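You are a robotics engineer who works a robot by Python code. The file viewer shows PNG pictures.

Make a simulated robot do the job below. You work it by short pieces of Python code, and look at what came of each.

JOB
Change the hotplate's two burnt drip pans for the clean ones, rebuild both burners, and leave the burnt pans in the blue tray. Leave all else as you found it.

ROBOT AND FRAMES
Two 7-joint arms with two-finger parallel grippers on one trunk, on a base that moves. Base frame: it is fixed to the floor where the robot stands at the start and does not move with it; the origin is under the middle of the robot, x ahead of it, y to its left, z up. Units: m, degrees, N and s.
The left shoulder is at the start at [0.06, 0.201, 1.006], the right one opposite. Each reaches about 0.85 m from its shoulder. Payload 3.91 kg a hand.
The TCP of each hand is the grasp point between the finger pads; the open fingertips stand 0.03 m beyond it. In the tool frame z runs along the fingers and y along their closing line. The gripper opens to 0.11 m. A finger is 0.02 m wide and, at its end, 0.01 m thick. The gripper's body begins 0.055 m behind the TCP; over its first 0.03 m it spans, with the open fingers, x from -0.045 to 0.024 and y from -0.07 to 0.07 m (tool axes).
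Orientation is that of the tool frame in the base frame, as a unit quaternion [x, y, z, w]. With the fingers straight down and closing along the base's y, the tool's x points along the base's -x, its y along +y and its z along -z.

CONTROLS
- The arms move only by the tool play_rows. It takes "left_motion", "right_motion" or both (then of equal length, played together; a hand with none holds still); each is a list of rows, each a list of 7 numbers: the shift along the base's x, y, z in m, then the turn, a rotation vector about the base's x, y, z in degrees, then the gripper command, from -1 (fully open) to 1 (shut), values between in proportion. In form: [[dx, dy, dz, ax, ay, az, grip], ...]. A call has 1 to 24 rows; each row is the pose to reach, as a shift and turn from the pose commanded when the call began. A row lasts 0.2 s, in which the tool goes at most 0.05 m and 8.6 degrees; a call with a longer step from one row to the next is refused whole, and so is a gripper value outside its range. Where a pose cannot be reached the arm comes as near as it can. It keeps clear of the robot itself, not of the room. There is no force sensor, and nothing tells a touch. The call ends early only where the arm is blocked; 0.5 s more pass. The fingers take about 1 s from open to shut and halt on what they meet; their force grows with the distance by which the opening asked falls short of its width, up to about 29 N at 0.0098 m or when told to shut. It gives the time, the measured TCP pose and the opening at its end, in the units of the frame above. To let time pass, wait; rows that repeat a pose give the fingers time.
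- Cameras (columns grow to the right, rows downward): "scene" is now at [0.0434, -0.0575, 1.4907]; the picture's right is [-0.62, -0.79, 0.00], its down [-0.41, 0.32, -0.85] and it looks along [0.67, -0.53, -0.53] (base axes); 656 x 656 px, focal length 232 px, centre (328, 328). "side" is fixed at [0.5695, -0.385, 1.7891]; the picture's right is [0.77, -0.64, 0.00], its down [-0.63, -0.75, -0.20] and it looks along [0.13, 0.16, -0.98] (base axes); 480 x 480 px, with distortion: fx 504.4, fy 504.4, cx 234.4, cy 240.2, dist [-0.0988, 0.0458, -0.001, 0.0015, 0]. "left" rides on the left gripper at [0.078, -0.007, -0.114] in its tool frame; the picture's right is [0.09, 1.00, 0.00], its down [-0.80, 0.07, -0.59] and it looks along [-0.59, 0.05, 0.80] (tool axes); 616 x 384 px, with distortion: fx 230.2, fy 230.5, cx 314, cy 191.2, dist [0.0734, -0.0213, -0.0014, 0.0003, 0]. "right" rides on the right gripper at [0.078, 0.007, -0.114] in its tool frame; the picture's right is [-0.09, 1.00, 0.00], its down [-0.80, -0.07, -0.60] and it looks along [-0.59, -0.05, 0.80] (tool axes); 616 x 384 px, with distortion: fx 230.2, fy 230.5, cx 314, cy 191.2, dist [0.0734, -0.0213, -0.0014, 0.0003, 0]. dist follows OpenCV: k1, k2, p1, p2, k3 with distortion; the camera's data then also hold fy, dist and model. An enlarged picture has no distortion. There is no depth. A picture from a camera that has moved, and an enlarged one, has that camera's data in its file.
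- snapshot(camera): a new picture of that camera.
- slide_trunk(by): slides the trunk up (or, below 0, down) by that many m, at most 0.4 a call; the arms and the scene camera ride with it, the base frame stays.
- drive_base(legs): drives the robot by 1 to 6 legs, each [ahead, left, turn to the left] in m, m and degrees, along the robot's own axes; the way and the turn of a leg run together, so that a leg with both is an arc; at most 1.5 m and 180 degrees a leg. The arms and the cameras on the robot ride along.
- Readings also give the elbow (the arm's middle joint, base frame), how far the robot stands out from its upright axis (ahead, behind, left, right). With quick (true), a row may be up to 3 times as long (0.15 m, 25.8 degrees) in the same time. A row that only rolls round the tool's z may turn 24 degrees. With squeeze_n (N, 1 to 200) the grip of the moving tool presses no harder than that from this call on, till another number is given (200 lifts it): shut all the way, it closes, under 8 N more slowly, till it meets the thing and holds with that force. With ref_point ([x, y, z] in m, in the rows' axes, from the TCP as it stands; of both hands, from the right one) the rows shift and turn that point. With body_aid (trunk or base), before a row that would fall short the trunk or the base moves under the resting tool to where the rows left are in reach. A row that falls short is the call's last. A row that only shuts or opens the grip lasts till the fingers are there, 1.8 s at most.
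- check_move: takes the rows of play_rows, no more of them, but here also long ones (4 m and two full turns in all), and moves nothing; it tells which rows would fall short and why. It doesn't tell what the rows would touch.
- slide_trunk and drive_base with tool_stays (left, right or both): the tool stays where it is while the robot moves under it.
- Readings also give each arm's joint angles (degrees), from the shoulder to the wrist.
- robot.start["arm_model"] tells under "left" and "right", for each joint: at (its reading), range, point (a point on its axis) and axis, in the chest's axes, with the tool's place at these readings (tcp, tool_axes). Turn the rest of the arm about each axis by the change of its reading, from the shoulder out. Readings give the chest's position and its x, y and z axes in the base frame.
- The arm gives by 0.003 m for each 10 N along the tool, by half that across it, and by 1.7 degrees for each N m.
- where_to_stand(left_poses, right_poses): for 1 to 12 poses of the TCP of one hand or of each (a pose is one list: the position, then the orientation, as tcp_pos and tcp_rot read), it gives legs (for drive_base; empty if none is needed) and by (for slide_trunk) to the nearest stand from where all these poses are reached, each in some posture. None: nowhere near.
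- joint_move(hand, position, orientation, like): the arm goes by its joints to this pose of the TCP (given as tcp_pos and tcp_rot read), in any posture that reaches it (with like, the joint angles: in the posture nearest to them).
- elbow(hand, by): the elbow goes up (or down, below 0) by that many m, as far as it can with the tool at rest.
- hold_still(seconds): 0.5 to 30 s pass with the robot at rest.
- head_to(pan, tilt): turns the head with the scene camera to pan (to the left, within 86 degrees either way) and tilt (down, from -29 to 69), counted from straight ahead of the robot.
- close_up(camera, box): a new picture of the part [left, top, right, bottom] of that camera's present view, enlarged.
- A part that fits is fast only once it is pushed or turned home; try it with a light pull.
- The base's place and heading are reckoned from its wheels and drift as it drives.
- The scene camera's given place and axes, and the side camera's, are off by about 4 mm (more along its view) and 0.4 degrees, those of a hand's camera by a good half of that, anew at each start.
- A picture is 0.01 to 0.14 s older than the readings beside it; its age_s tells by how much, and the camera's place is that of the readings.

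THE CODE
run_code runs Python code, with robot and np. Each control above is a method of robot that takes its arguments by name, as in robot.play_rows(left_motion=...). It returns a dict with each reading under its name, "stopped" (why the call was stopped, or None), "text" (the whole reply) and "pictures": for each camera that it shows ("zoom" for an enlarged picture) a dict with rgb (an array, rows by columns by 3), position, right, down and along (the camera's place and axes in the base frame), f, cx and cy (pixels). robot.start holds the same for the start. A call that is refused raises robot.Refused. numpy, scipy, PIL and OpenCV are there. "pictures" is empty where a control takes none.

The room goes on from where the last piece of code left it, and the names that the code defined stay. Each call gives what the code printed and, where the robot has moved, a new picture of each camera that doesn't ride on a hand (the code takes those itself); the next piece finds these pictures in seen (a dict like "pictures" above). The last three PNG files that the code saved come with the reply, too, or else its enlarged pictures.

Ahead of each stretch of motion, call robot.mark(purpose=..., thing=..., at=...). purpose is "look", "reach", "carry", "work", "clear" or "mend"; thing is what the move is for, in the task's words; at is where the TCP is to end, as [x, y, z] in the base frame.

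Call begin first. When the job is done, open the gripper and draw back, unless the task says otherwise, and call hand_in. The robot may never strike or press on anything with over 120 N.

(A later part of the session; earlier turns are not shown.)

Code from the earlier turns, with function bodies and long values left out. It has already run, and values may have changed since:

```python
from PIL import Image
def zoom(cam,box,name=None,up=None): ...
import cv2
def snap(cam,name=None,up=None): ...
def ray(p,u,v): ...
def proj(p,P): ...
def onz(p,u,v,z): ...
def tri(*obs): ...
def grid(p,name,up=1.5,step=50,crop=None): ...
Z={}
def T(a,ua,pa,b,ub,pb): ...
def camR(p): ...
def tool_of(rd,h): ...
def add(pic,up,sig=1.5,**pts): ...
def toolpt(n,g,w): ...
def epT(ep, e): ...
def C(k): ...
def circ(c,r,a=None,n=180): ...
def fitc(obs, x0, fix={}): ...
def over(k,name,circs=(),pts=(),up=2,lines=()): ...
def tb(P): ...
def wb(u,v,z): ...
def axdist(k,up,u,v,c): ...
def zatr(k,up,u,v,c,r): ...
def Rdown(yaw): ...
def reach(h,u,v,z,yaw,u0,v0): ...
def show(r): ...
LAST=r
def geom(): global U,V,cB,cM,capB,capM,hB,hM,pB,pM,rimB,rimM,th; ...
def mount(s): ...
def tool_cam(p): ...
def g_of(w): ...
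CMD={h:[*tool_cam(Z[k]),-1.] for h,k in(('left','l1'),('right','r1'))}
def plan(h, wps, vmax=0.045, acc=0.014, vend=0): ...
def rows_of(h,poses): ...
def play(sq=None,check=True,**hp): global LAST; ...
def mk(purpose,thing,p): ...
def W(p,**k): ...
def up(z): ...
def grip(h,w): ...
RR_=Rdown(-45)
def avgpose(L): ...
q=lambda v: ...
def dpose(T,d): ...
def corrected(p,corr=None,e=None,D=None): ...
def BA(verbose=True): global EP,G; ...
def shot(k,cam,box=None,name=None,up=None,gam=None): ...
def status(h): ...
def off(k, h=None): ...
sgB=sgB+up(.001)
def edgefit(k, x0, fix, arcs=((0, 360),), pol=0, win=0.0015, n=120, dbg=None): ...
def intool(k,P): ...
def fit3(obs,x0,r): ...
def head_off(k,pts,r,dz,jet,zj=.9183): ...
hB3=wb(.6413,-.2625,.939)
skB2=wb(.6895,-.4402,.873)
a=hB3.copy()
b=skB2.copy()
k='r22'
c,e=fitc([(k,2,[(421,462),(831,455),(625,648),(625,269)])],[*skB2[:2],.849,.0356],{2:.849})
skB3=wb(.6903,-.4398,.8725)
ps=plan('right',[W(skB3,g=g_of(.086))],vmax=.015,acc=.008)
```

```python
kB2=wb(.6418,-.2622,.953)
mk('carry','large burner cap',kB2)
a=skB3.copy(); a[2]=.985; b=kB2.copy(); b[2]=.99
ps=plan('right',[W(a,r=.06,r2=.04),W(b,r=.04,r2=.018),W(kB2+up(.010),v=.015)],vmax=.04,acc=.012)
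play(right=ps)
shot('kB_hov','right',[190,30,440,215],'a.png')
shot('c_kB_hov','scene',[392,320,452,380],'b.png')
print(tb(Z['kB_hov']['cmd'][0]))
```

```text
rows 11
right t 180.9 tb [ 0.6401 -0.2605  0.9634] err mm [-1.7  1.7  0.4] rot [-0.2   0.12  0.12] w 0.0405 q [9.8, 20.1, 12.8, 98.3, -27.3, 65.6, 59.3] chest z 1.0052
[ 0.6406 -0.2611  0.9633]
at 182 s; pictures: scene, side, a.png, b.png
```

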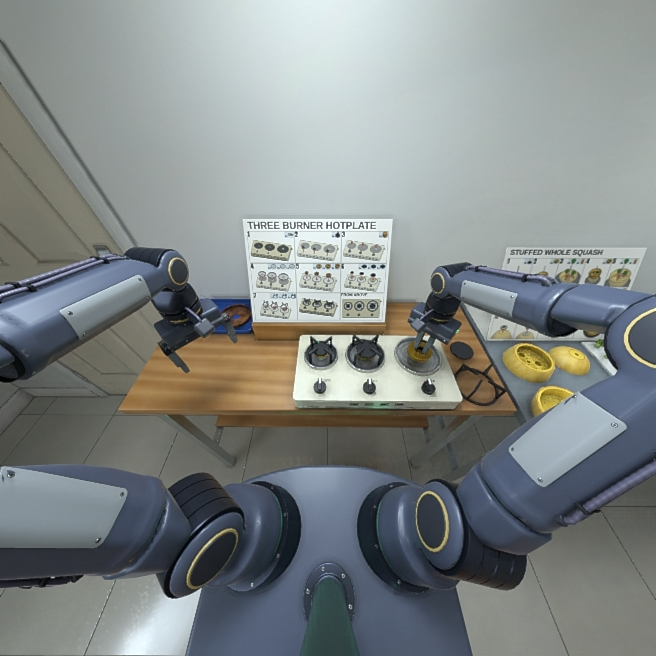

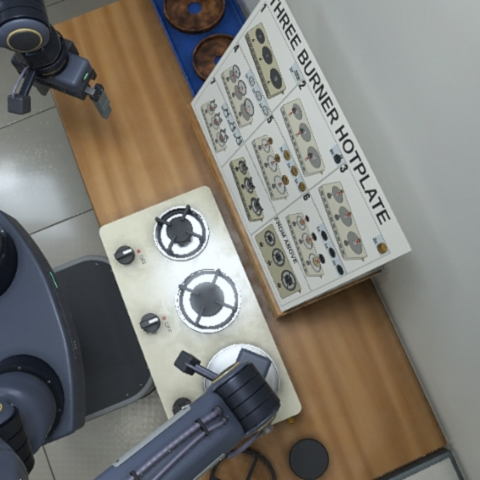

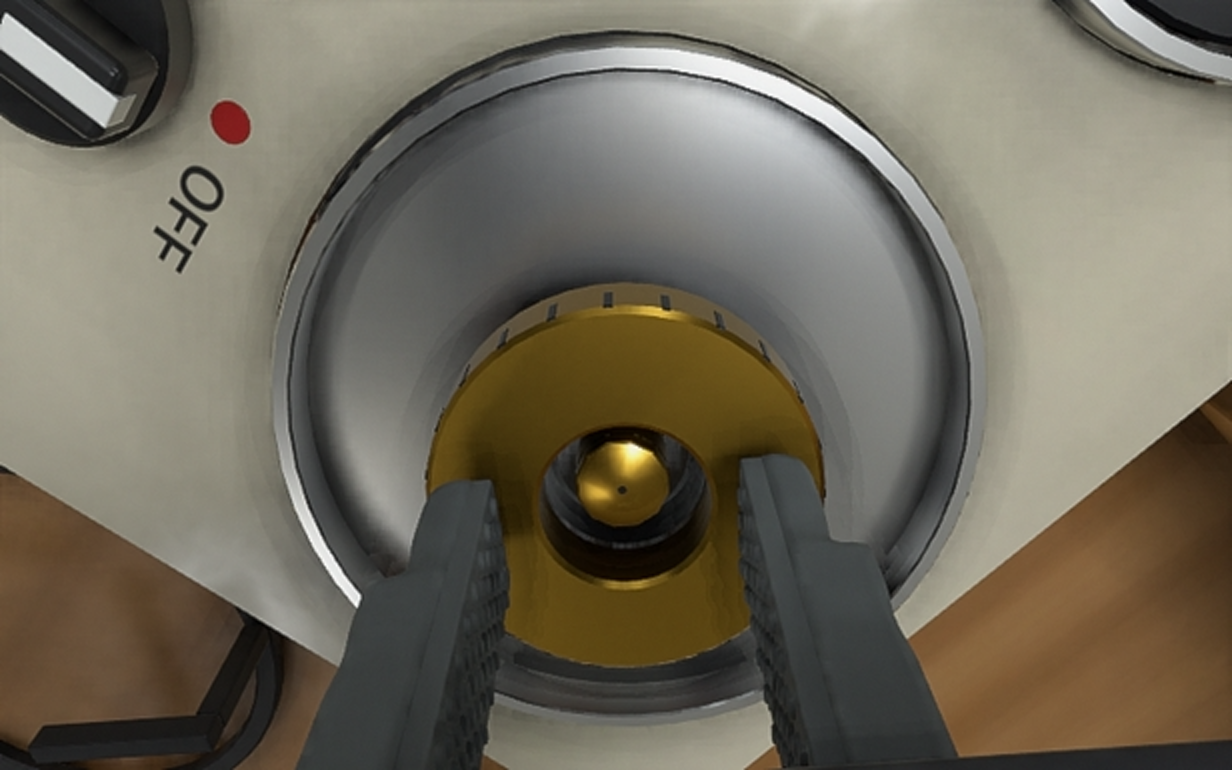

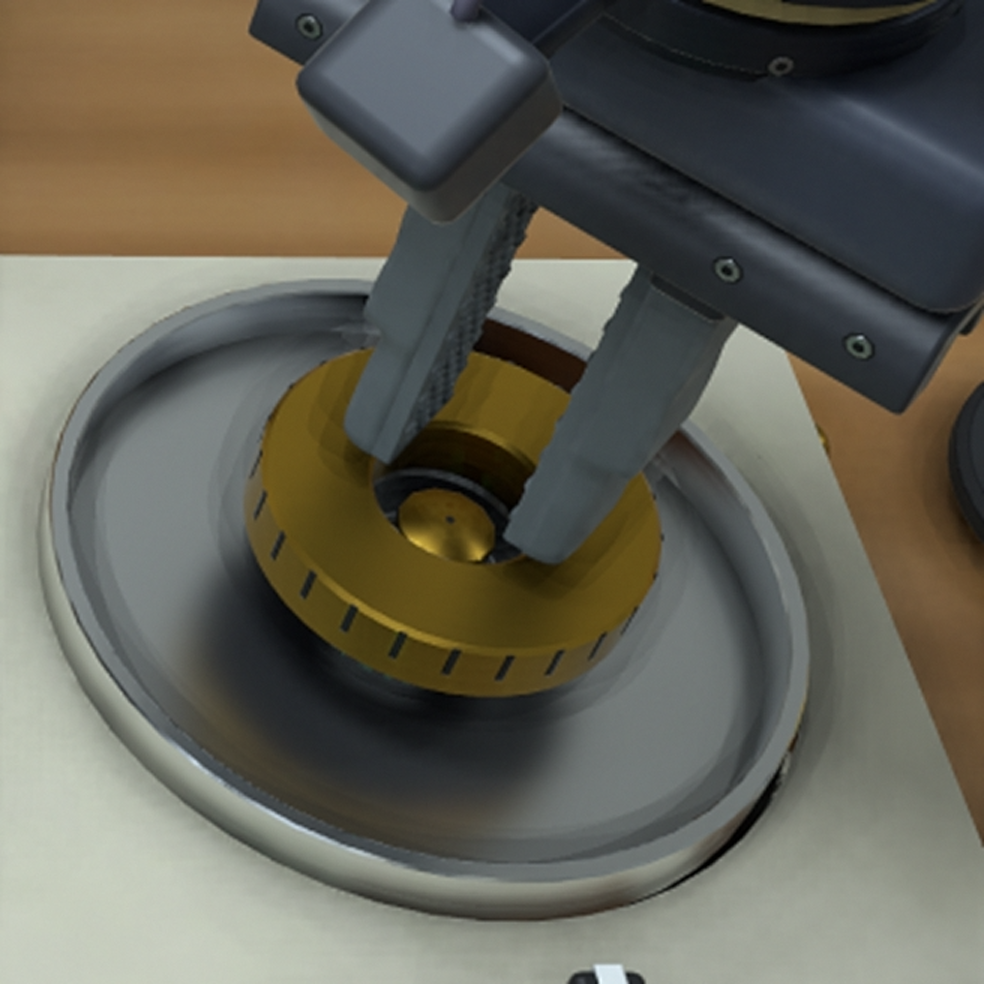

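```python
print(LAST['text'])
shot('s_cap_drop','side',[275,420,345,480],'a.png',gam=.6)
shot('c_cap_drop','scene',[437,328,487,378],'b.png',gam=.6)
shot('r_cap_drop','right',None,'c.png')
```

```text
time: 180.9
left_tcp_pos: [0.6185, 0.0962, 1.0424]
left_tcp_rot: [-0.239, 0.971, -0.001, 0.001]
left_grip_width: 0.1084
left_joint angles: [-32.7, 1.7, -31.9, 104.1, -19.7, 75.4, 51.0]
left_elbow: [0.3408, 0.2179, 1.3291]
right_tcp_pos: [0.5314, -0.4409, 0.9627]
right_tcp_rot: [0.518, 0.855, -0.002, 0.0]
right_grip_width: 0.0405
right_joint angles: [9.8, 20.1, 12.8, 98.3, -27.3, 65.6, 59.3]
right_elbow: [0.248, -0.4211, 1.2976]
right joints allow a turn about the tool's z of: [120.0, -260.0]
trunk travel left (down, up): [-0.45, 0.14]
robot x, y, heading: [0.1807, -0.057, -17.6]
stands out: [0.507, 0.287, 0.375, 0.398]
chest position: [0.1798, -0.0595, 1.0052]
chest axes: [[0.9534, -0.3018, -0.0014], [0.3018, 0.9534, 0.0], [0.0013, -0.0004, 1.0]]
head pan, tilt: [-0.1, 47.9]
at 182 s; pictures: a.png, b.png, c.png
```

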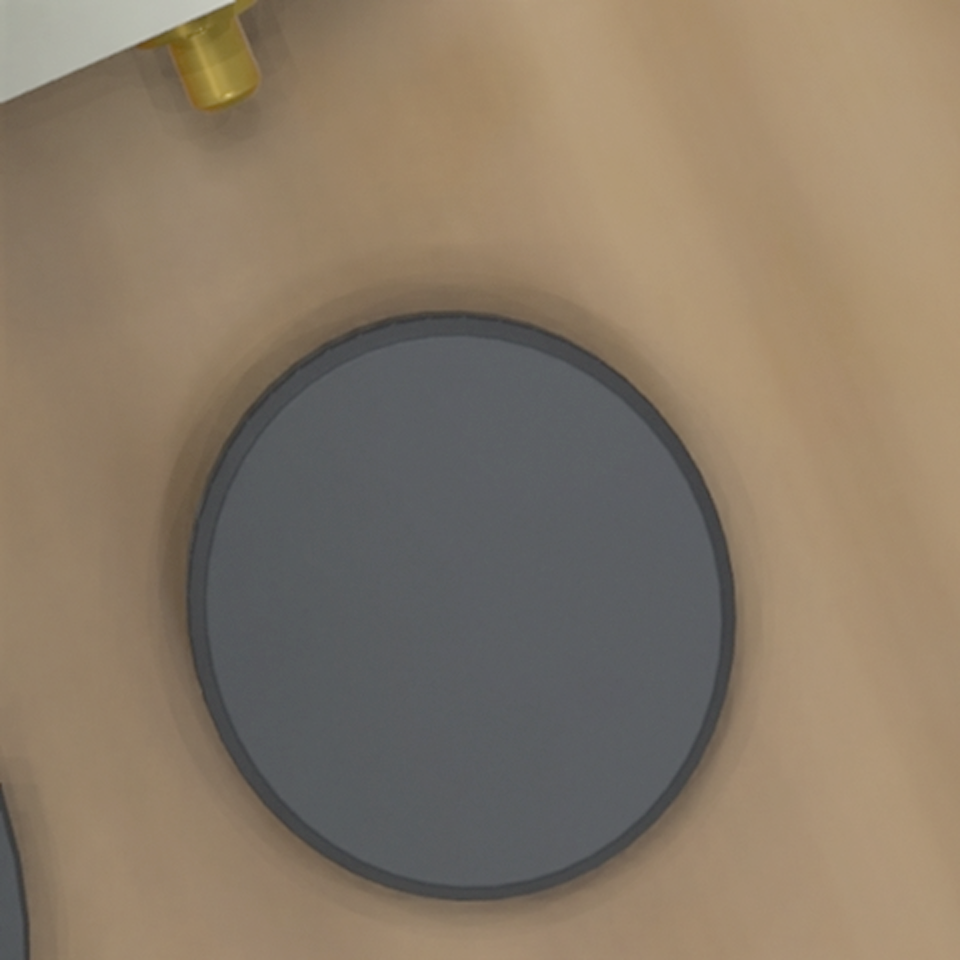

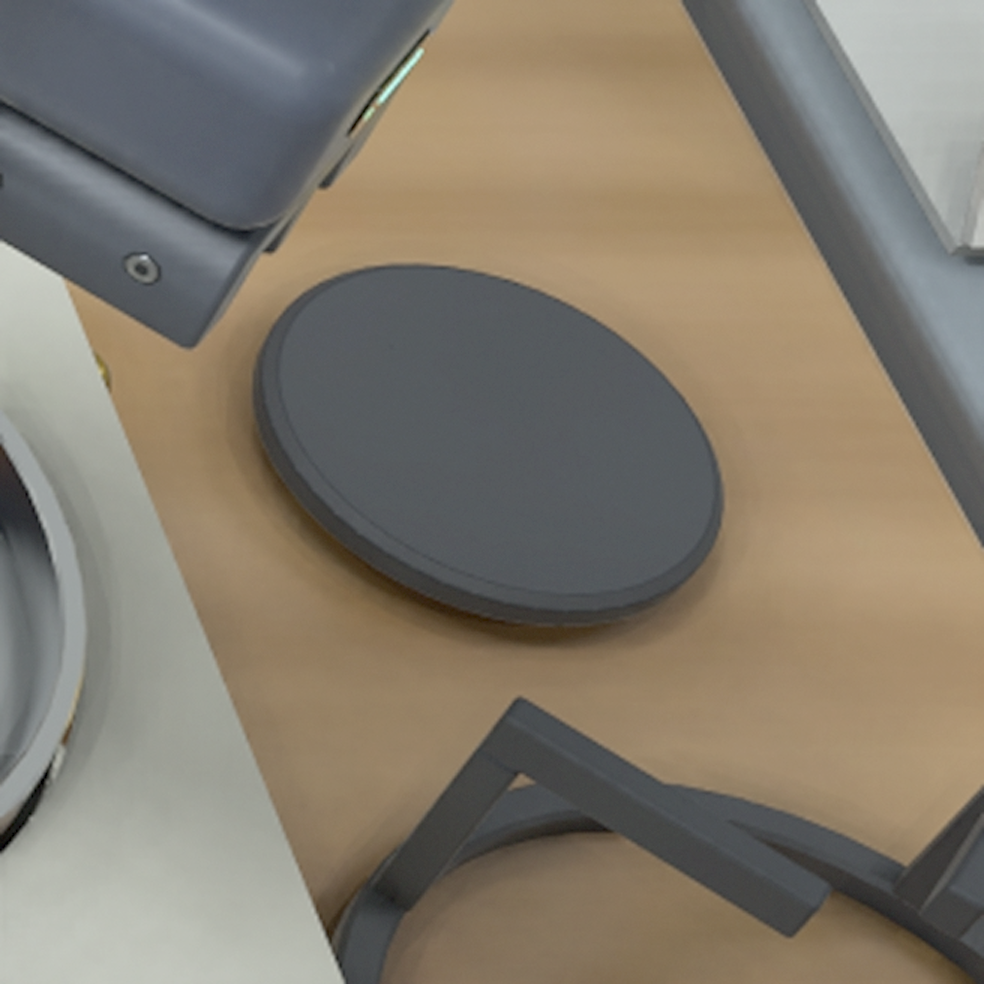

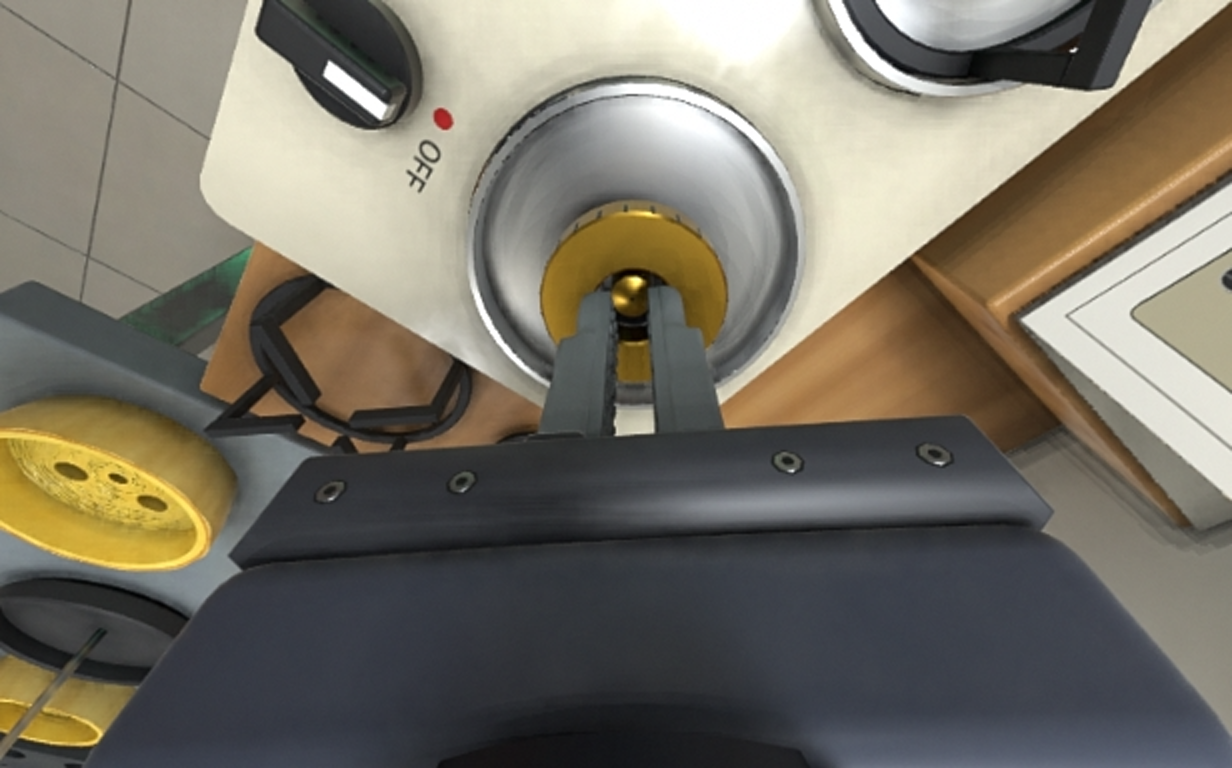

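```python
print([k for k in Z if not k.startswith('now')])
c,e=fitc([('s_cap_drop',2,[(188,590),(735,615),(450,313),(470,900),(265,388),(655,405),(668,815),(270,805)])],[*skB3[:2],.849,.0358],{2:.849})
print(tb(c),c[3],e)
c2,e=fitc([('c_cap_drop',1.5,[(257,380),(722,495),(410,264),(560,612),(600,335)])],[*skB3[:2],.849,.0358],{2:.849})
print(tb(c2),c2[3],e)
print(Z['s_cap_drop']['rgb'].shape,Z['c_cap_drop']['rgb'].shape)
```

```text
['sc_big', 'sc_mid', 'sd_big', 'sd_mid', 'sd_pb', 'sc_pb', 'sd_pm', 'sd_tray', 'sc_left', 'sd_lf', 'sd_rf', 'sc_rf', 'l_a', 'l_b', 'l_c', 'r_a', 'r_b', 'r_c', 'sd_k', 'sd_k2', 'sc_k', 'sd0', 'sc0', 'sc1_a', 'sc1_b', 'l1', 'l1_a', 'r1', 'sd1_l', 'r1_a', 'l1_t', 'sc1_l', 't', 't2', 'l2', 'gM_held0', 'x', 'l4', 'sc_tray', 'l5', 'l6', 'kM_held0', 'l7', 'sd_hM', 'sc_hM', 'l8', 'l9', 'r2', 'gB_held0', 'r3', 'r4', 'r5', 'kB_held0', 'r6', 'sd_hB', 'sc_hB', 'r7', 'r8', 'hB_held0', 'r9', 'r10', 'sd_sB', 'sc_sB', 'r11', 'r12', 'l10', 'bB_held0', 'l11', 'l12', 'sd_eB', 'nB_held0', 'r13', 'r13b', 'sd_n1', 'r14', 'sd_n2', 'r15', 'sd_n3', 'r16', 'r17', 'sd_n4', 'sc_n4', 'hM_held0', 'sd_sM', 'l13', 'bM_held0', 'l14', 'sd_eM', 'l15', 'nM_held0', 'l16', 'l16b', 'sd_m1', 'sd_pm2', 'sc_pm2', 'l17', 'nM_held1', 'l18', 'l19', 'l19b', 'l20', 'sd_m2', 'l21', 'sd_m3', 'l22', 'sc_m4', 'sd_m4', 'l23', 'r18', 'r19', 'r20', 'l24', 'sd_hM2', 'sc_hM2', 'kM_held1', 'l25', 'l26', 'l27', 'l28', 'sc_kM2', 'sd_kM2', 'gM_held1', 'l29', 'l30', 's_mid_done', 'c_mid_done', 'r21', 'hB_held1', 'hB_hov', 's_hB_hov', 'hB_seat', 'r22', 's_headB', 'c_headB', 'kB_held1', 'kB_hov', 'c_kB_hov', 's_cap_drop', 'c_cap_drop', 'r_cap_drop']
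[ 0.6988 -0.435   0.849 ] 0.036062183265026596 [-0.07 -0.22 -0.03  0.07  0.63 -0.1   0.65 -0.37]
[ 0.699 -0.435  0.849] 0.0358907297960032 [ 0.    0.43  0.18 -0.12 -1.67]
(480, 480, 3) (656, 656, 3)
at 182 s; pictures: none, as the robot has not moved
```

```python
ks=['kB_held0','r6','kB_held1','kM_held0','l7','kM_held1','l25','l26','l27']
ims=[]
for k in ks:
    p=Z[k]; im=Image.fromarray(p['rgb']).resize((616,385)); 
    a=(np.array(im)/255.)**.6*255
    a=np.ascontiguousarray(a.astype(np.uint8)); cv2.putText(a,k,(10,30),0,.8,(255,0,0),2); ims.append(a)
    print(k,p['rgb'].shape,p['f'],p['stop'],tb(p['cmd'][0]))
Image.fromarray(np.vstack([np.hstack(ims[i:i+3]) for i in (0,3,6)])).save('a.png')
```

```text
kB_held0 (385, 616, 3) 493.1 43.8 [ 0.6405 -0.2615  0.9539]
r6 (385, 616, 3) 493.1 46.7 [ 0.6889 -0.4398  0.8745]
kB_held1 (385, 616, 3) 493.1 178.2 [ 0.6893 -0.4404  0.873 ]
kM_held0 (385, 616, 3) 519.8 21.8 [ 0.6406 -0.106   0.9532]
l7 (385, 616, 3) 519.8 26.6 [0.6293 0.3355 0.8744]
kM_held1 (385, 616, 3) 519.8 141.6 [0.6296 0.3347 0.8721]
l25 (385, 616, 3) 519.8 146.5 [ 0.6409 -0.1075  0.9624]
l26 (385, 616, 3) 519.8 147.7 [ 0.6412 -0.1095  0.9518]
l27 (385, 616, 3) 519.8 148.5 [ 0.6411 -0.1086  0.9512]
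at 182 s; pictures: a.png
```

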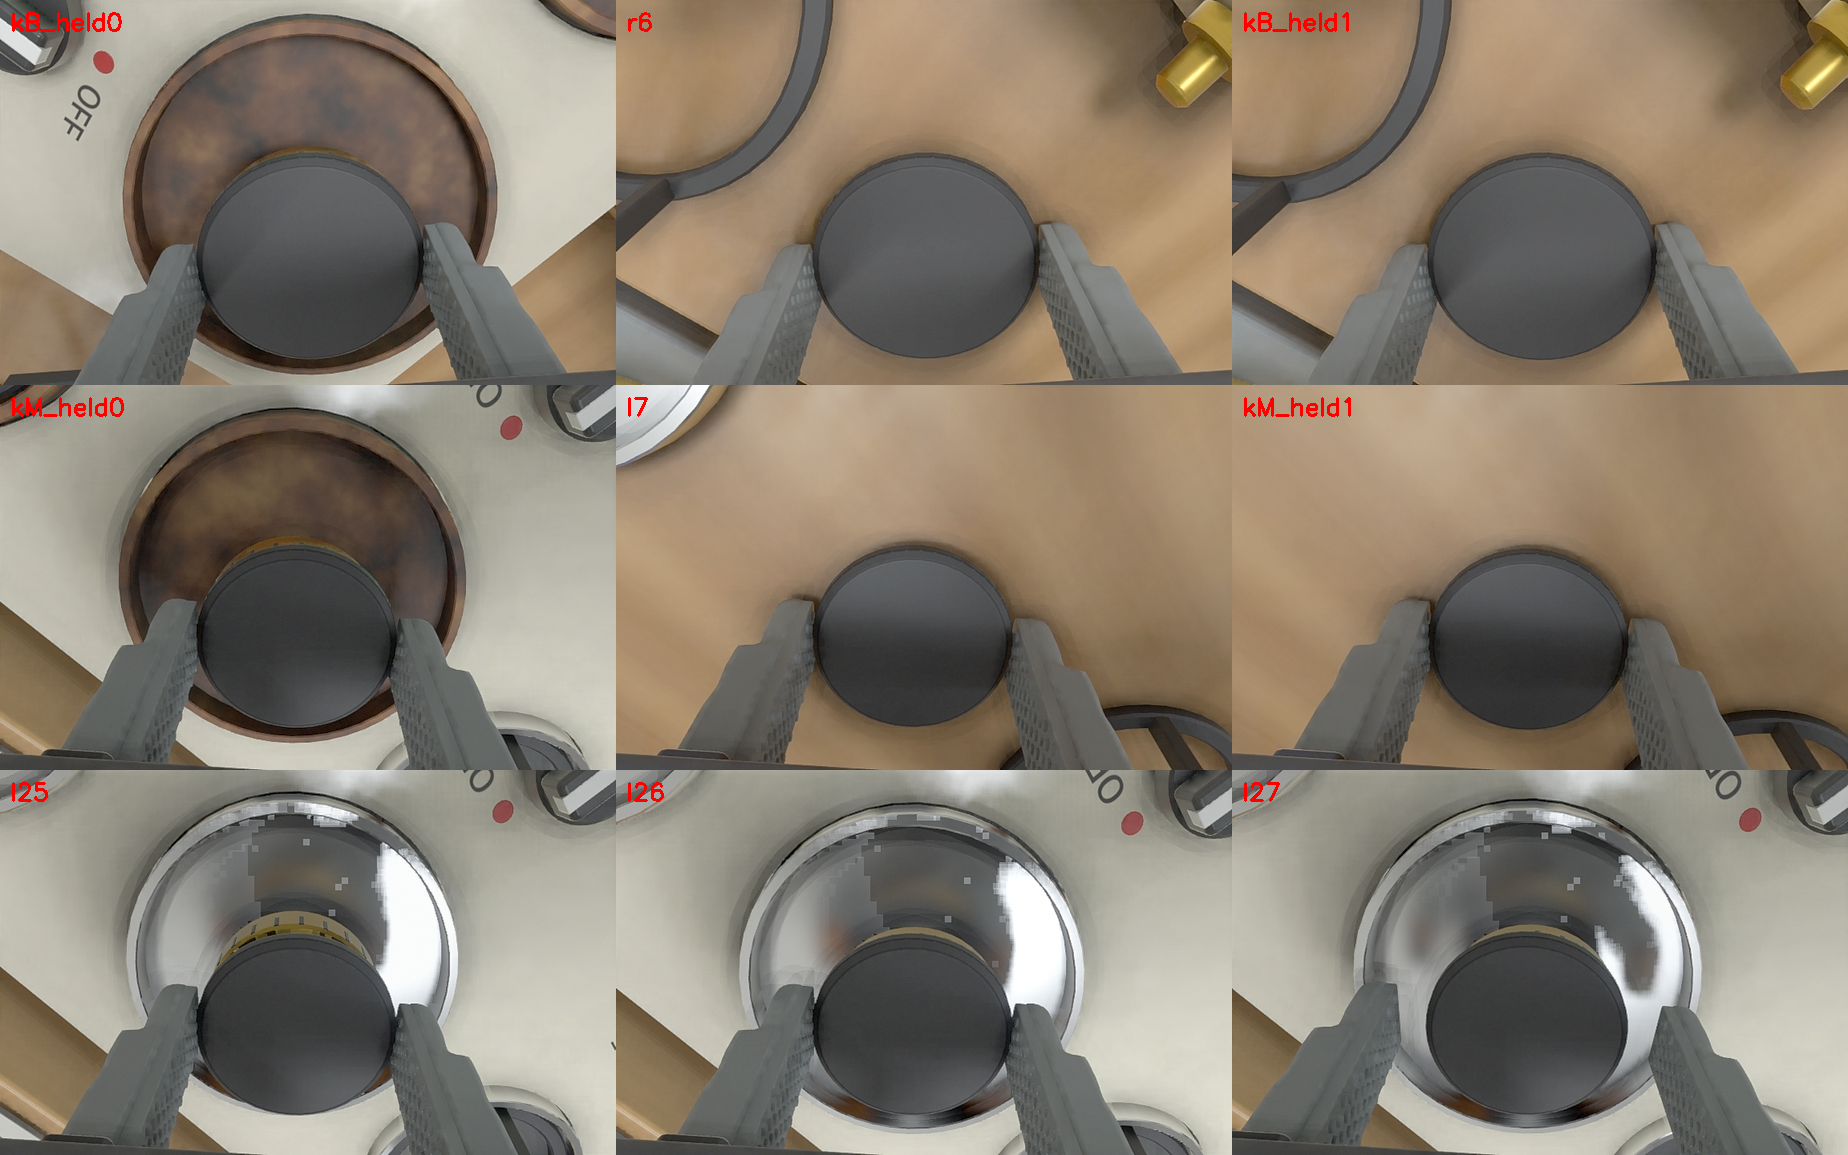

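```python
skB4=wb(.6999,-.435,.8712)
mk('mend','large burner cap',skB4)
a=CMD['right'][0].copy(); a[2]=.985; b=skB4.copy(); b[2]=.975
CMD['right'][2]=g_of(.03)
ps=plan('right',[W(a,r=.015,r2=.04,g=g_of(.05)),W(b,r=.05,r2=.05,g=g_of(.092)),W(skB4+up(.018),v=.03)],vmax=.04,acc=.012)
play(right=ps)
shot('r23','right',[190,30,440,215],'a.png',gam=.7)
```

```text
rows 10
right t 184.7 tb [ 0.6997 -0.4353  0.8888] err mm [-0.2 -0.3 -0.4] rot [0.15 0.29 0.2 ] w 0.0923 q [27.2, 35.6, 7.5, 75.6, -25.7, 63.9, 33.8] chest z 1.0053
at 185 s; pictures: scene, side, a.png
```

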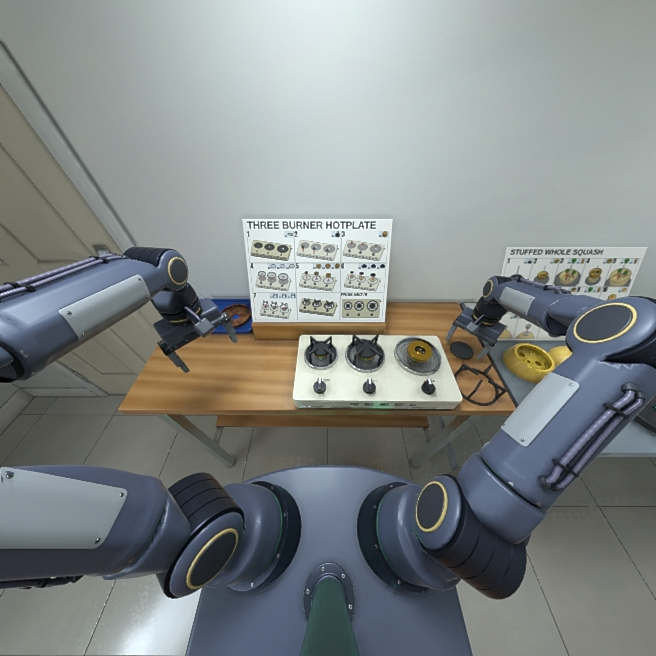

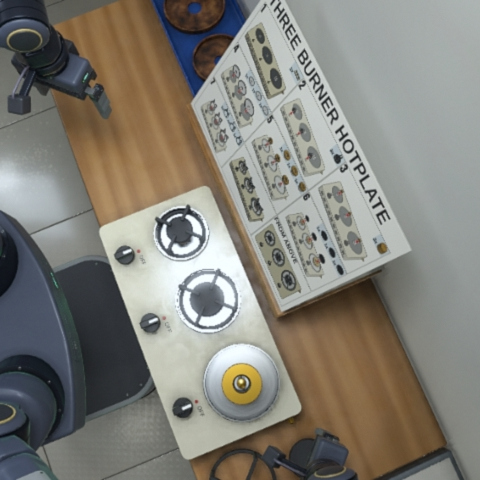

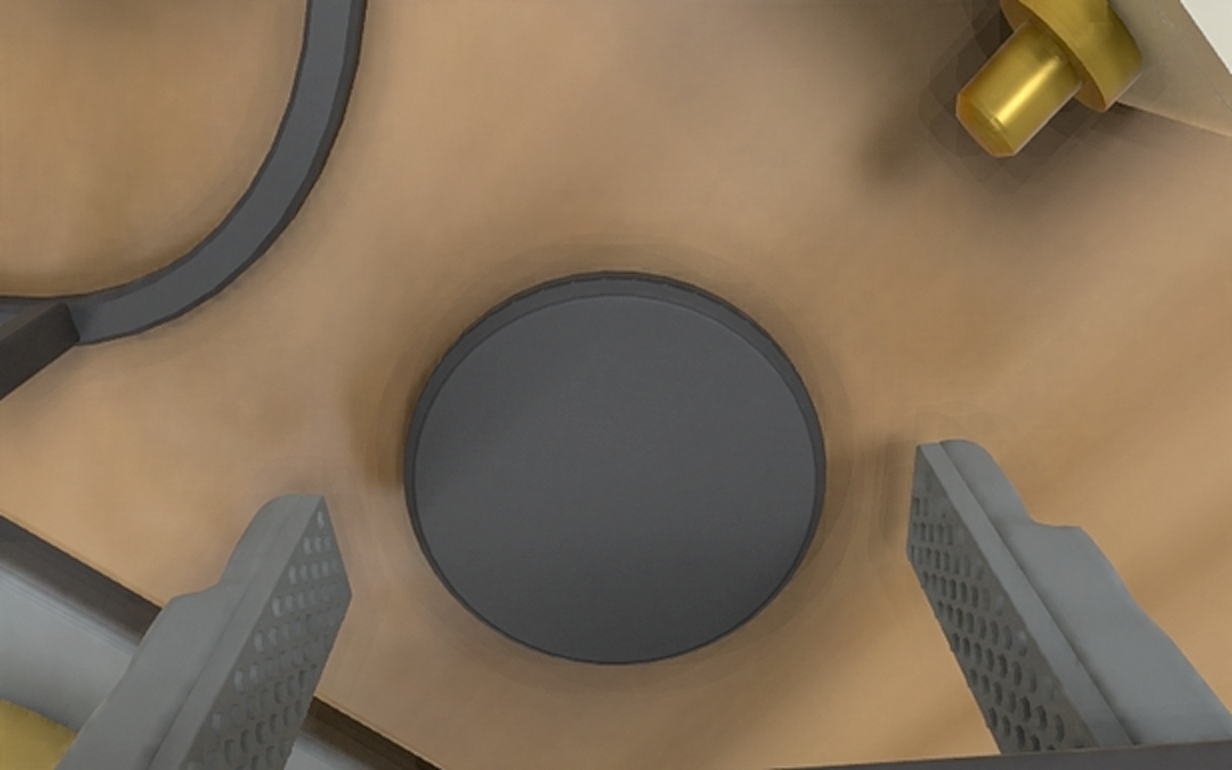

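```python
k='r23'
c,e=fitc([(k,2,[(404,474),(826,468),(615,664),(615,278)])],[*skB4[:2],.849,.0356],{2:.849})
print(tb(c),c[3],e,'off',tb(off(k))*1000,'intool',intool(k,c), tb(Z[k]['cmd'][0]))
assert np.linalg.norm(intool(k,c)[:2])<.0025
skB5=wb(.6998,-.4352,.871)
mk('mend','large burner cap',skB5)
ps=plan('right',[W(skB5,g=g_of(.086))],vmax=.012,acc=.006)
play(right=ps+[(skB5,RR_,1.)],sq=20)
shot('kB_held2','right',[190,30,440,215],'a.png',gam=.7)
k='kB_held2'; print(tb(Z[k]['cmd'][0]))
```

```text
[ 0.6988 -0.4353  0.849 ] 0.03585797724544807 [ 0.05  0.05 -0.05 -0.06] off [0.1128 0.1976 0.2825] intool [ 0.0005 -0.0007  0.0399] [ 0.6998 -0.4352  0.8889]
rows 4
right t 188.5 tb [ 0.6988 -0.4354  0.8717] err mm [-1.  -0.2  0.7] rot [-0.01  0.22  0.13] w 0.0708 q [27.4, 37.0, 6.8, 76.5, -26.0, 61.4, 34.1] chest z 1.0053
[ 0.6991 -0.4354  0.8715]
at 189 s; pictures: scene, side, a.png
```

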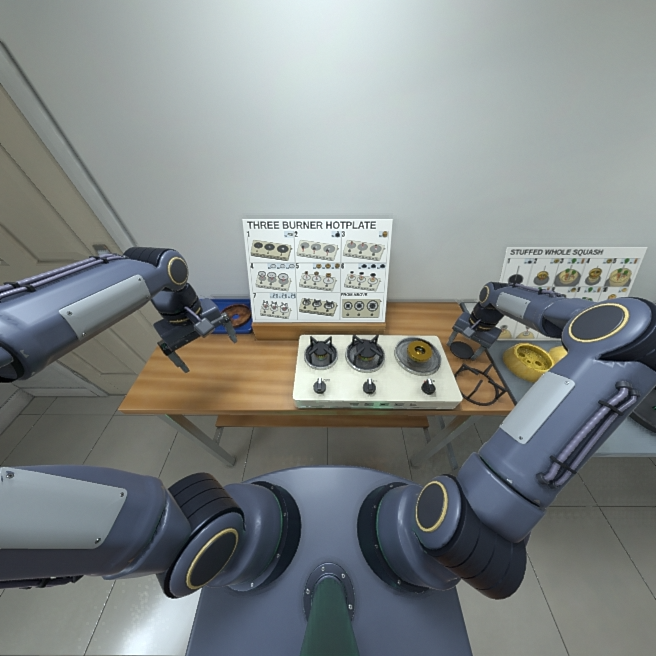

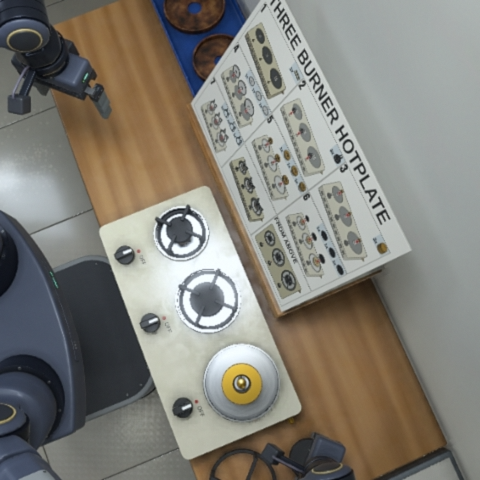

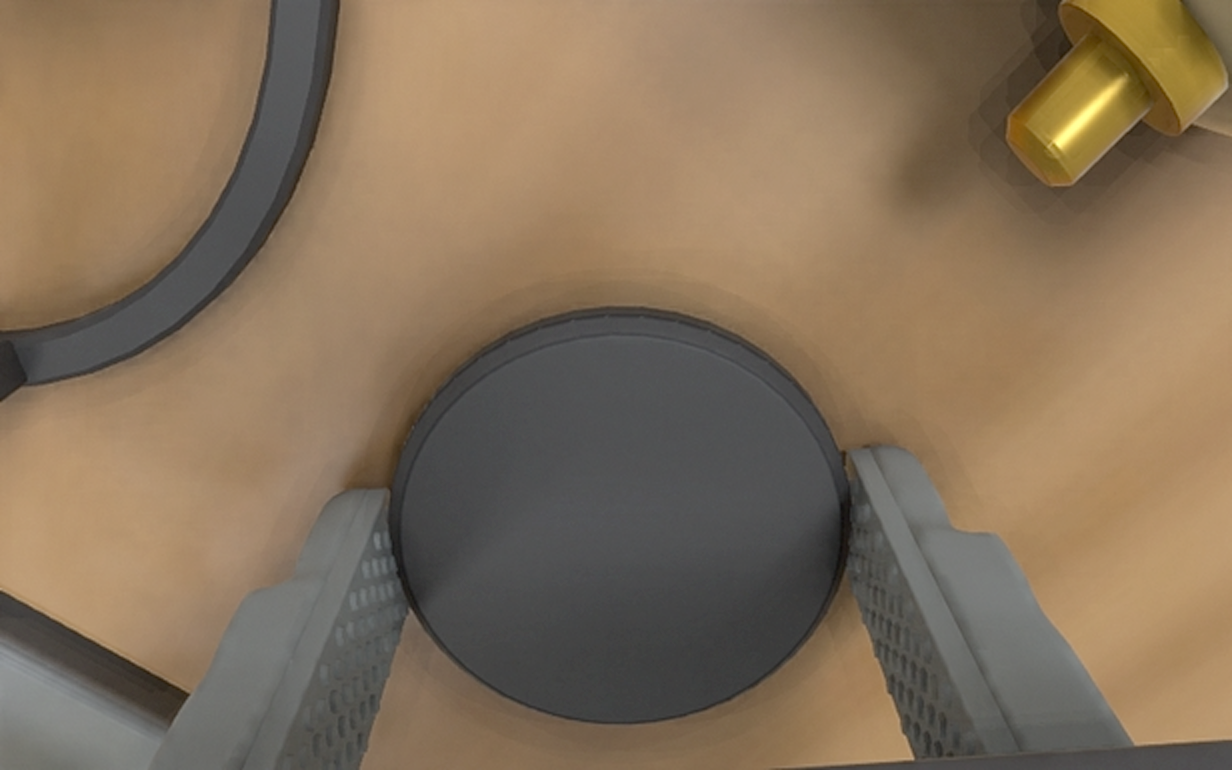

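```python
kB2=wb(.6422,-.263,.9515)
mk('carry','large burner cap',kB2)
m=skB5+up(.025); a=skB5.copy(); a[2]=.975; b=kB2.copy(); b[2]=.982
ps=plan('right',[W(m,r=0,v=.014),W(a,r=.05,r2=.04),W(b,r=.04,r2=.012),W(kB2+up(.010),v=.015)],vmax=.035,acc=.01)
play(right=ps)
shot('kB_hov','right',[190,30,440,215],'a.png',gam=.7)
shot('c_kB_hov','scene',[392,320,452,380],'b.png',gam=.7)
print(tb(Z['kB_hov']['cmd'][0]))
```

```text
rows 12
right t 191.4 tb [ 0.6416 -0.2608  0.9611] err mm [-0.6  2.2 -0.4] rot [0.03 0.23 0.21] w 0.0708 q [9.7, 20.4, 12.6, 97.9, -27.0, 65.7, 59.1] chest z 1.0053
[ 0.6418 -0.2616  0.9612]
at 191 s; pictures: scene, side, a.png, b.png
```

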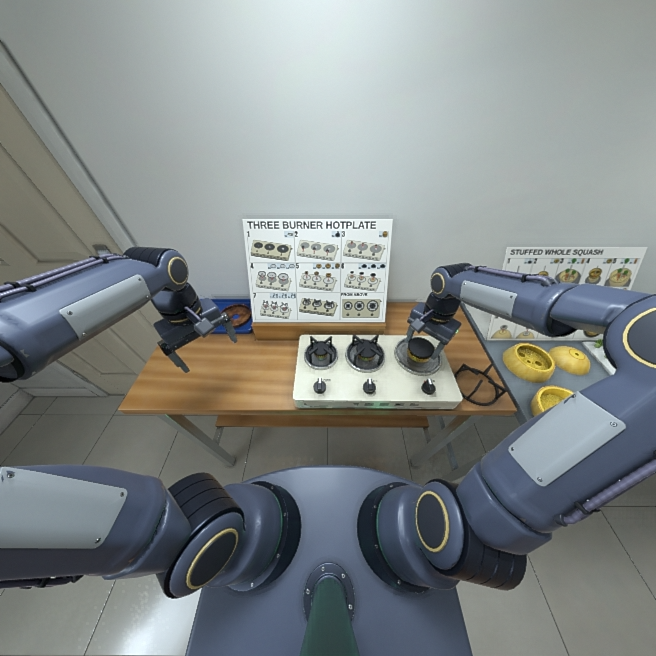

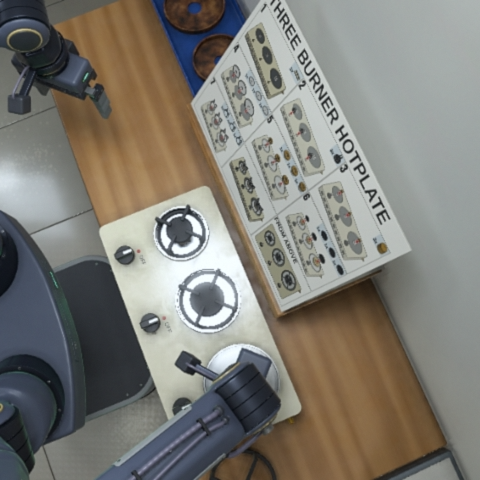

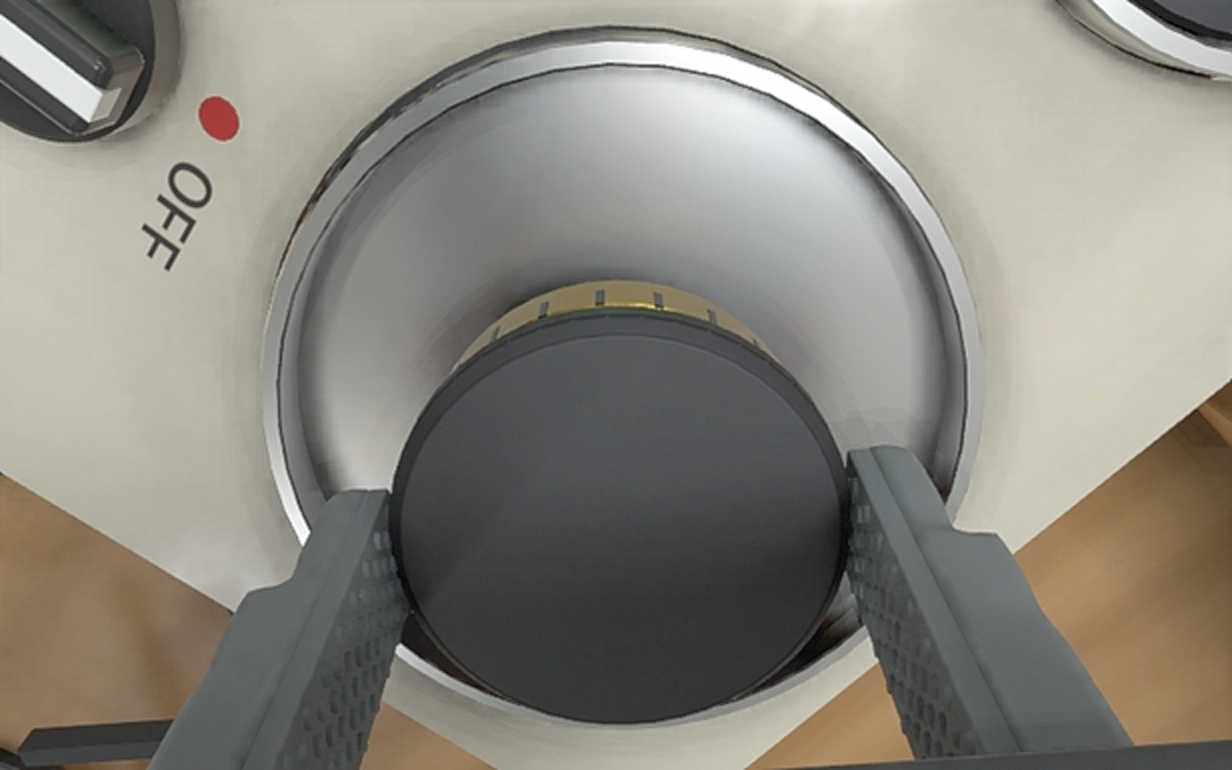

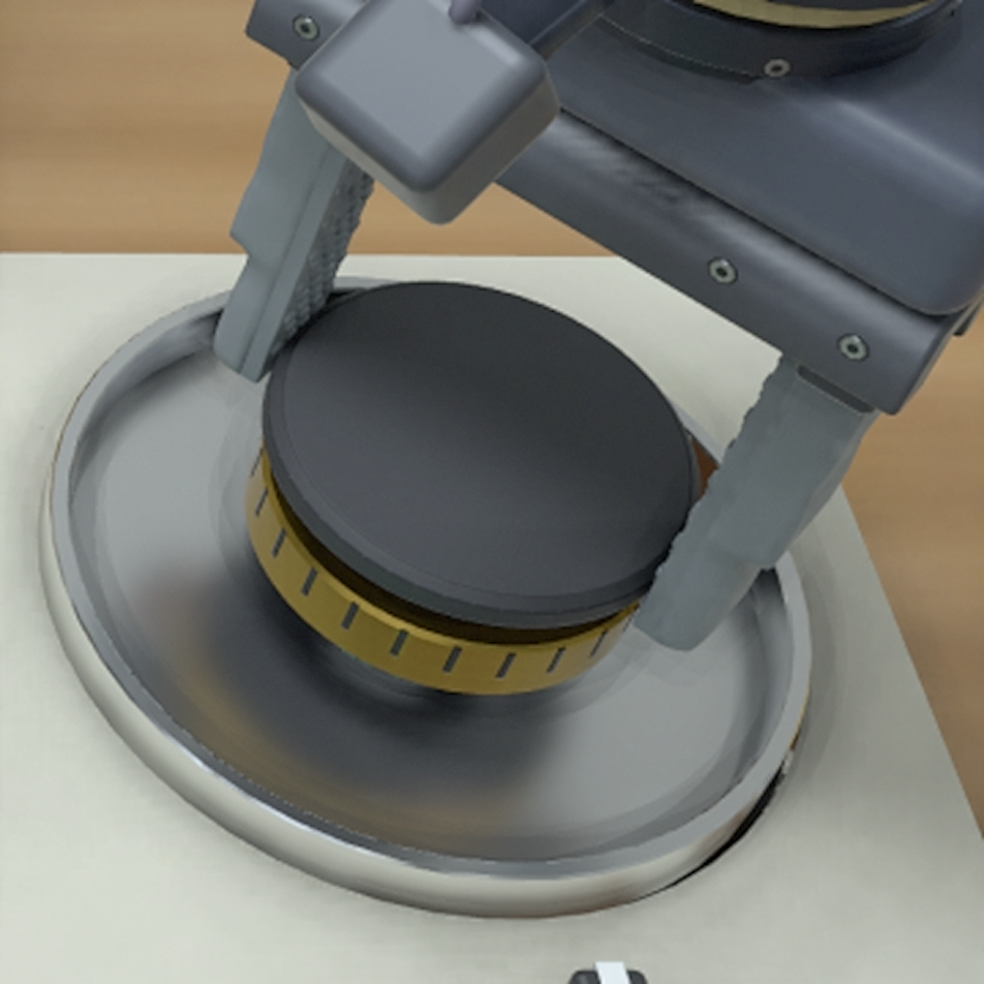

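```python
k0,k='hB_seat','kB_hov'
ch,e=fitc([(k0,2,[(517,570),(724,570),(620,478),(620,658)])],[*kB2[:2],.925,.0158],{2:.925})
P0=[((173,142),.8945),((601,342),.920),((667,344),.920),((538,355),.920),((727,364),.920)]
P1=[(218,118),(601,297),(658,299),(545,309),(712,316)]
ds=[onz(C(k),q[0]/2,q[1]/2,z)-onz(C(k0),p[0]/2,p[1]/2,z) for (p,z),q in zip(P0,P1)]
print([ (tb(d)*1000).round(2) for d in ds])
t=Z[k]['cmd'][0]
cc,e=fitc([(k,2,[(391,525),(851,520),(620,724),(620,315)])],[*kB2[:2],t[2]-.0225,.0358],{2:t[2]-.0225}); print(tb(cc),cc[3],e,intool(k,cc))
hc=ch[:3]+np.mean(ds,0); print('head',tb(hc),'head-cap mm',tb(np.r_[hc[:2]-cc[:2],0])*1000,'off',tb(off(k))*1000)
```

```text
[array([0.45, 0.31, 0.  ]), array([0.82, 0.12, 0.  ]), array([ 0.65, -0.04,  0.  ]), array([0.82, 0.08, 0.  ]), array([0.59, 0.17, 0.  ])]
[ 0.6418 -0.2614  0.9387] 0.0359560977368299 [-0.05 -0.05  0.04  0.06] [0.     0.0001 0.0225]
head [ 0.6416 -0.2619  0.925 ] head-cap mm [-0.2212 -0.4701  0.    ] off [ 0.43   -1.4421  0.2751]
at 191 s; pictures: none, as the robot has not moved
```

```python
kB3=wb(.6422,-.2629,.9497)
mk('carry','large burner cap',kB3)
play(right=plan('right',[W(kB3)],vmax=.006,acc=.004))
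shot('kB_seat','right',[190,30,440,215],'a.png',gam=.7)
shot('c_kB_seat','scene',[392,320,452,380],'b.png',gam=.7)
print(tb(Z['kB_seat']['cmd'][0]))
```

```text
rows 3
right t 192.2 tb [ 0.6416 -0.2614  0.9518] err mm [-0.6  1.5  2.1] rot [0.01 0.3  0.19] w 0.0708 q [9.9, 21.2, 12.2, 98.7, -27.4, 64.0, 59.2] chest z 1.0053
[ 0.6418 -0.2619  0.9511]
at 192 s; pictures: scene, side, a.png, b.png
```

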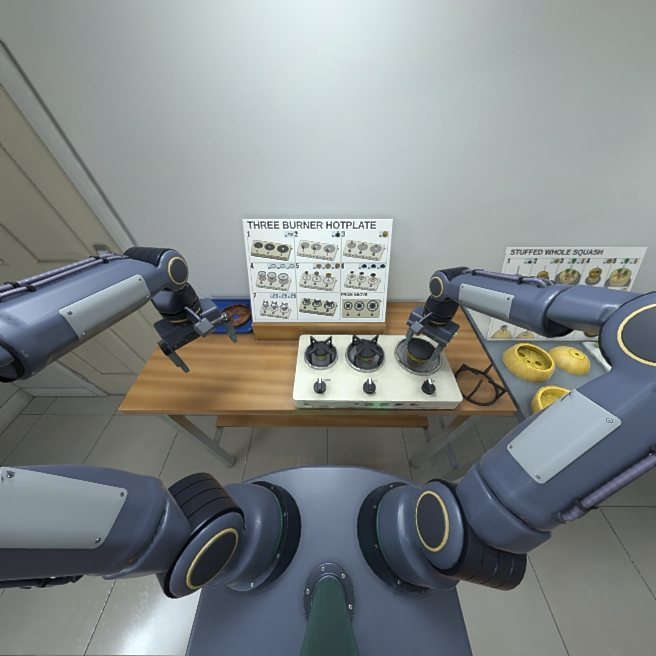

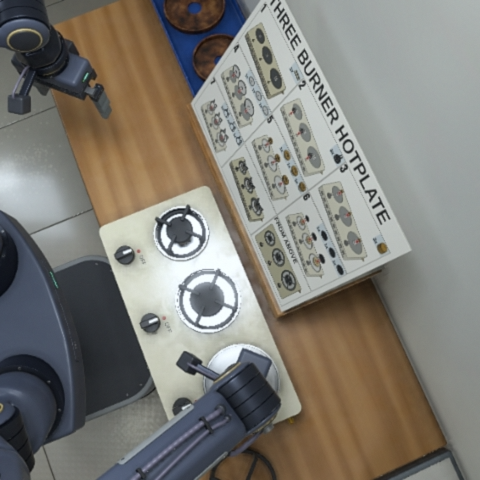

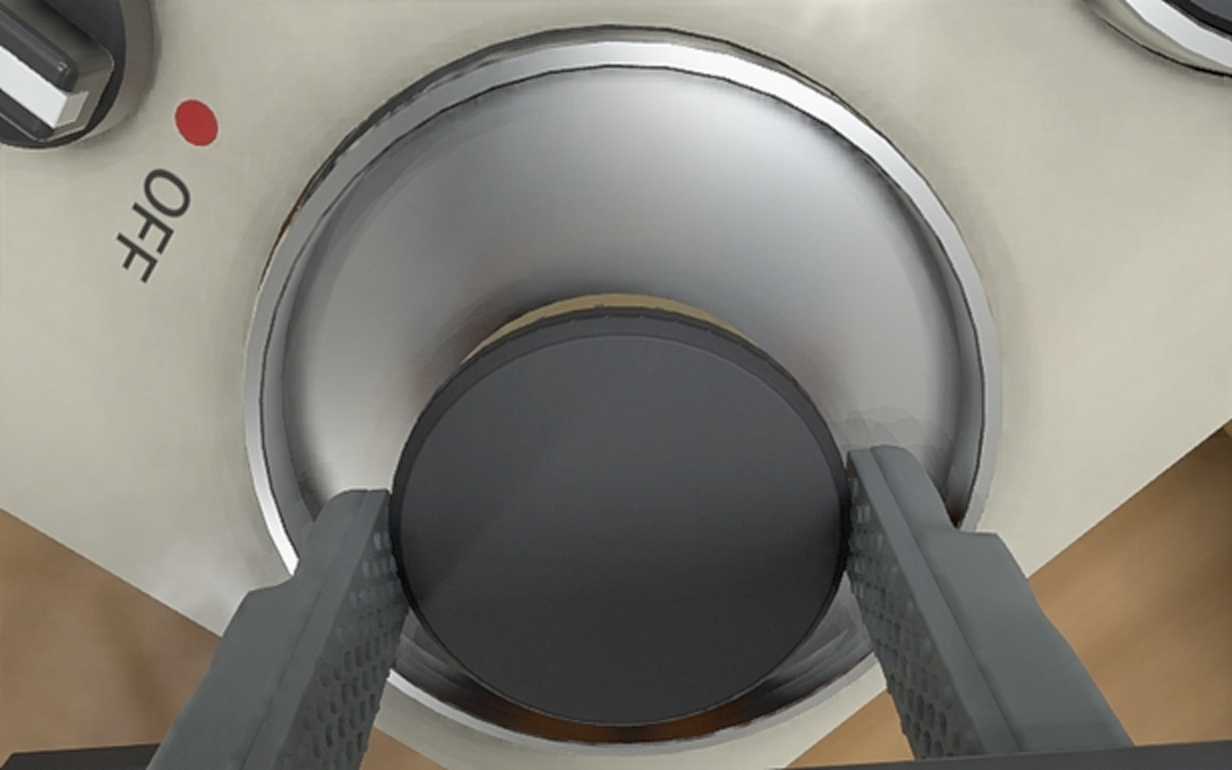

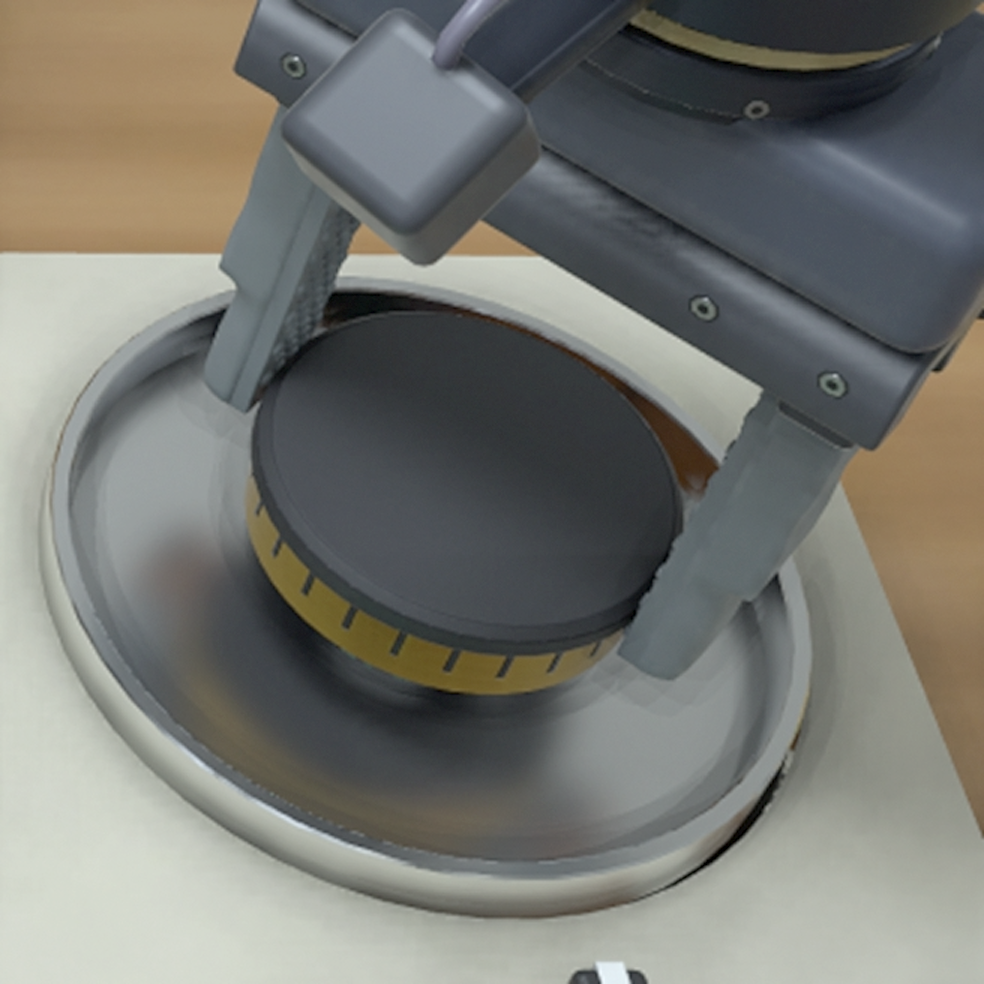

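```python
mk('clear','large burner cap',kB3+up(.04))
play(right=[(kB3+up(.001),RR_,g_of(.088))],check=False)
mk('reach','large grate',sgB)
a=kB3.copy(); a[2]=.99; b=sgB.copy(); b[2]=.985
ps=plan('right',[W(a,r=.022,r2=.04,g=g_of(.088)),W(b,r=.05,r2=.035,g=g_of(.034)),W(sgB+up(.022),v=.03,g=g_of(.032))],vmax=.04,acc=.012)
play(right=ps,sq=200)
shot('r24','right',[160,0,470,215],'a.png',gam=.7)
shot('s_capB','side',[195,337,285,427],'b.png')
shot('c_capB','scene',[392,320,452,380],'c.png',gam=.7)
```

```text
rows 1
right t 192.9 tb [ 0.6415 -0.2615  0.952 ] err mm [-0.7  1.4  1.3] rot [0.02 0.33 0.24] w 0.0876 q [9.9, 21.2, 12.2, 98.6, -27.4, 64.1, 59.2] chest z 1.0053
rows 10
right t 195.7 tb [ 0.5945 -0.4505  0.935 ] err mm [-1.7  0.7  0.5] rot [-0.19  0.04  0.27] w 0.0325 q [30.0, 17.1, 2.5, 93.9, -21.4, 60.9, 26.1] chest z 1.0053
at 196 s; pictures: scene, side, a.png, b.png, c.png
```

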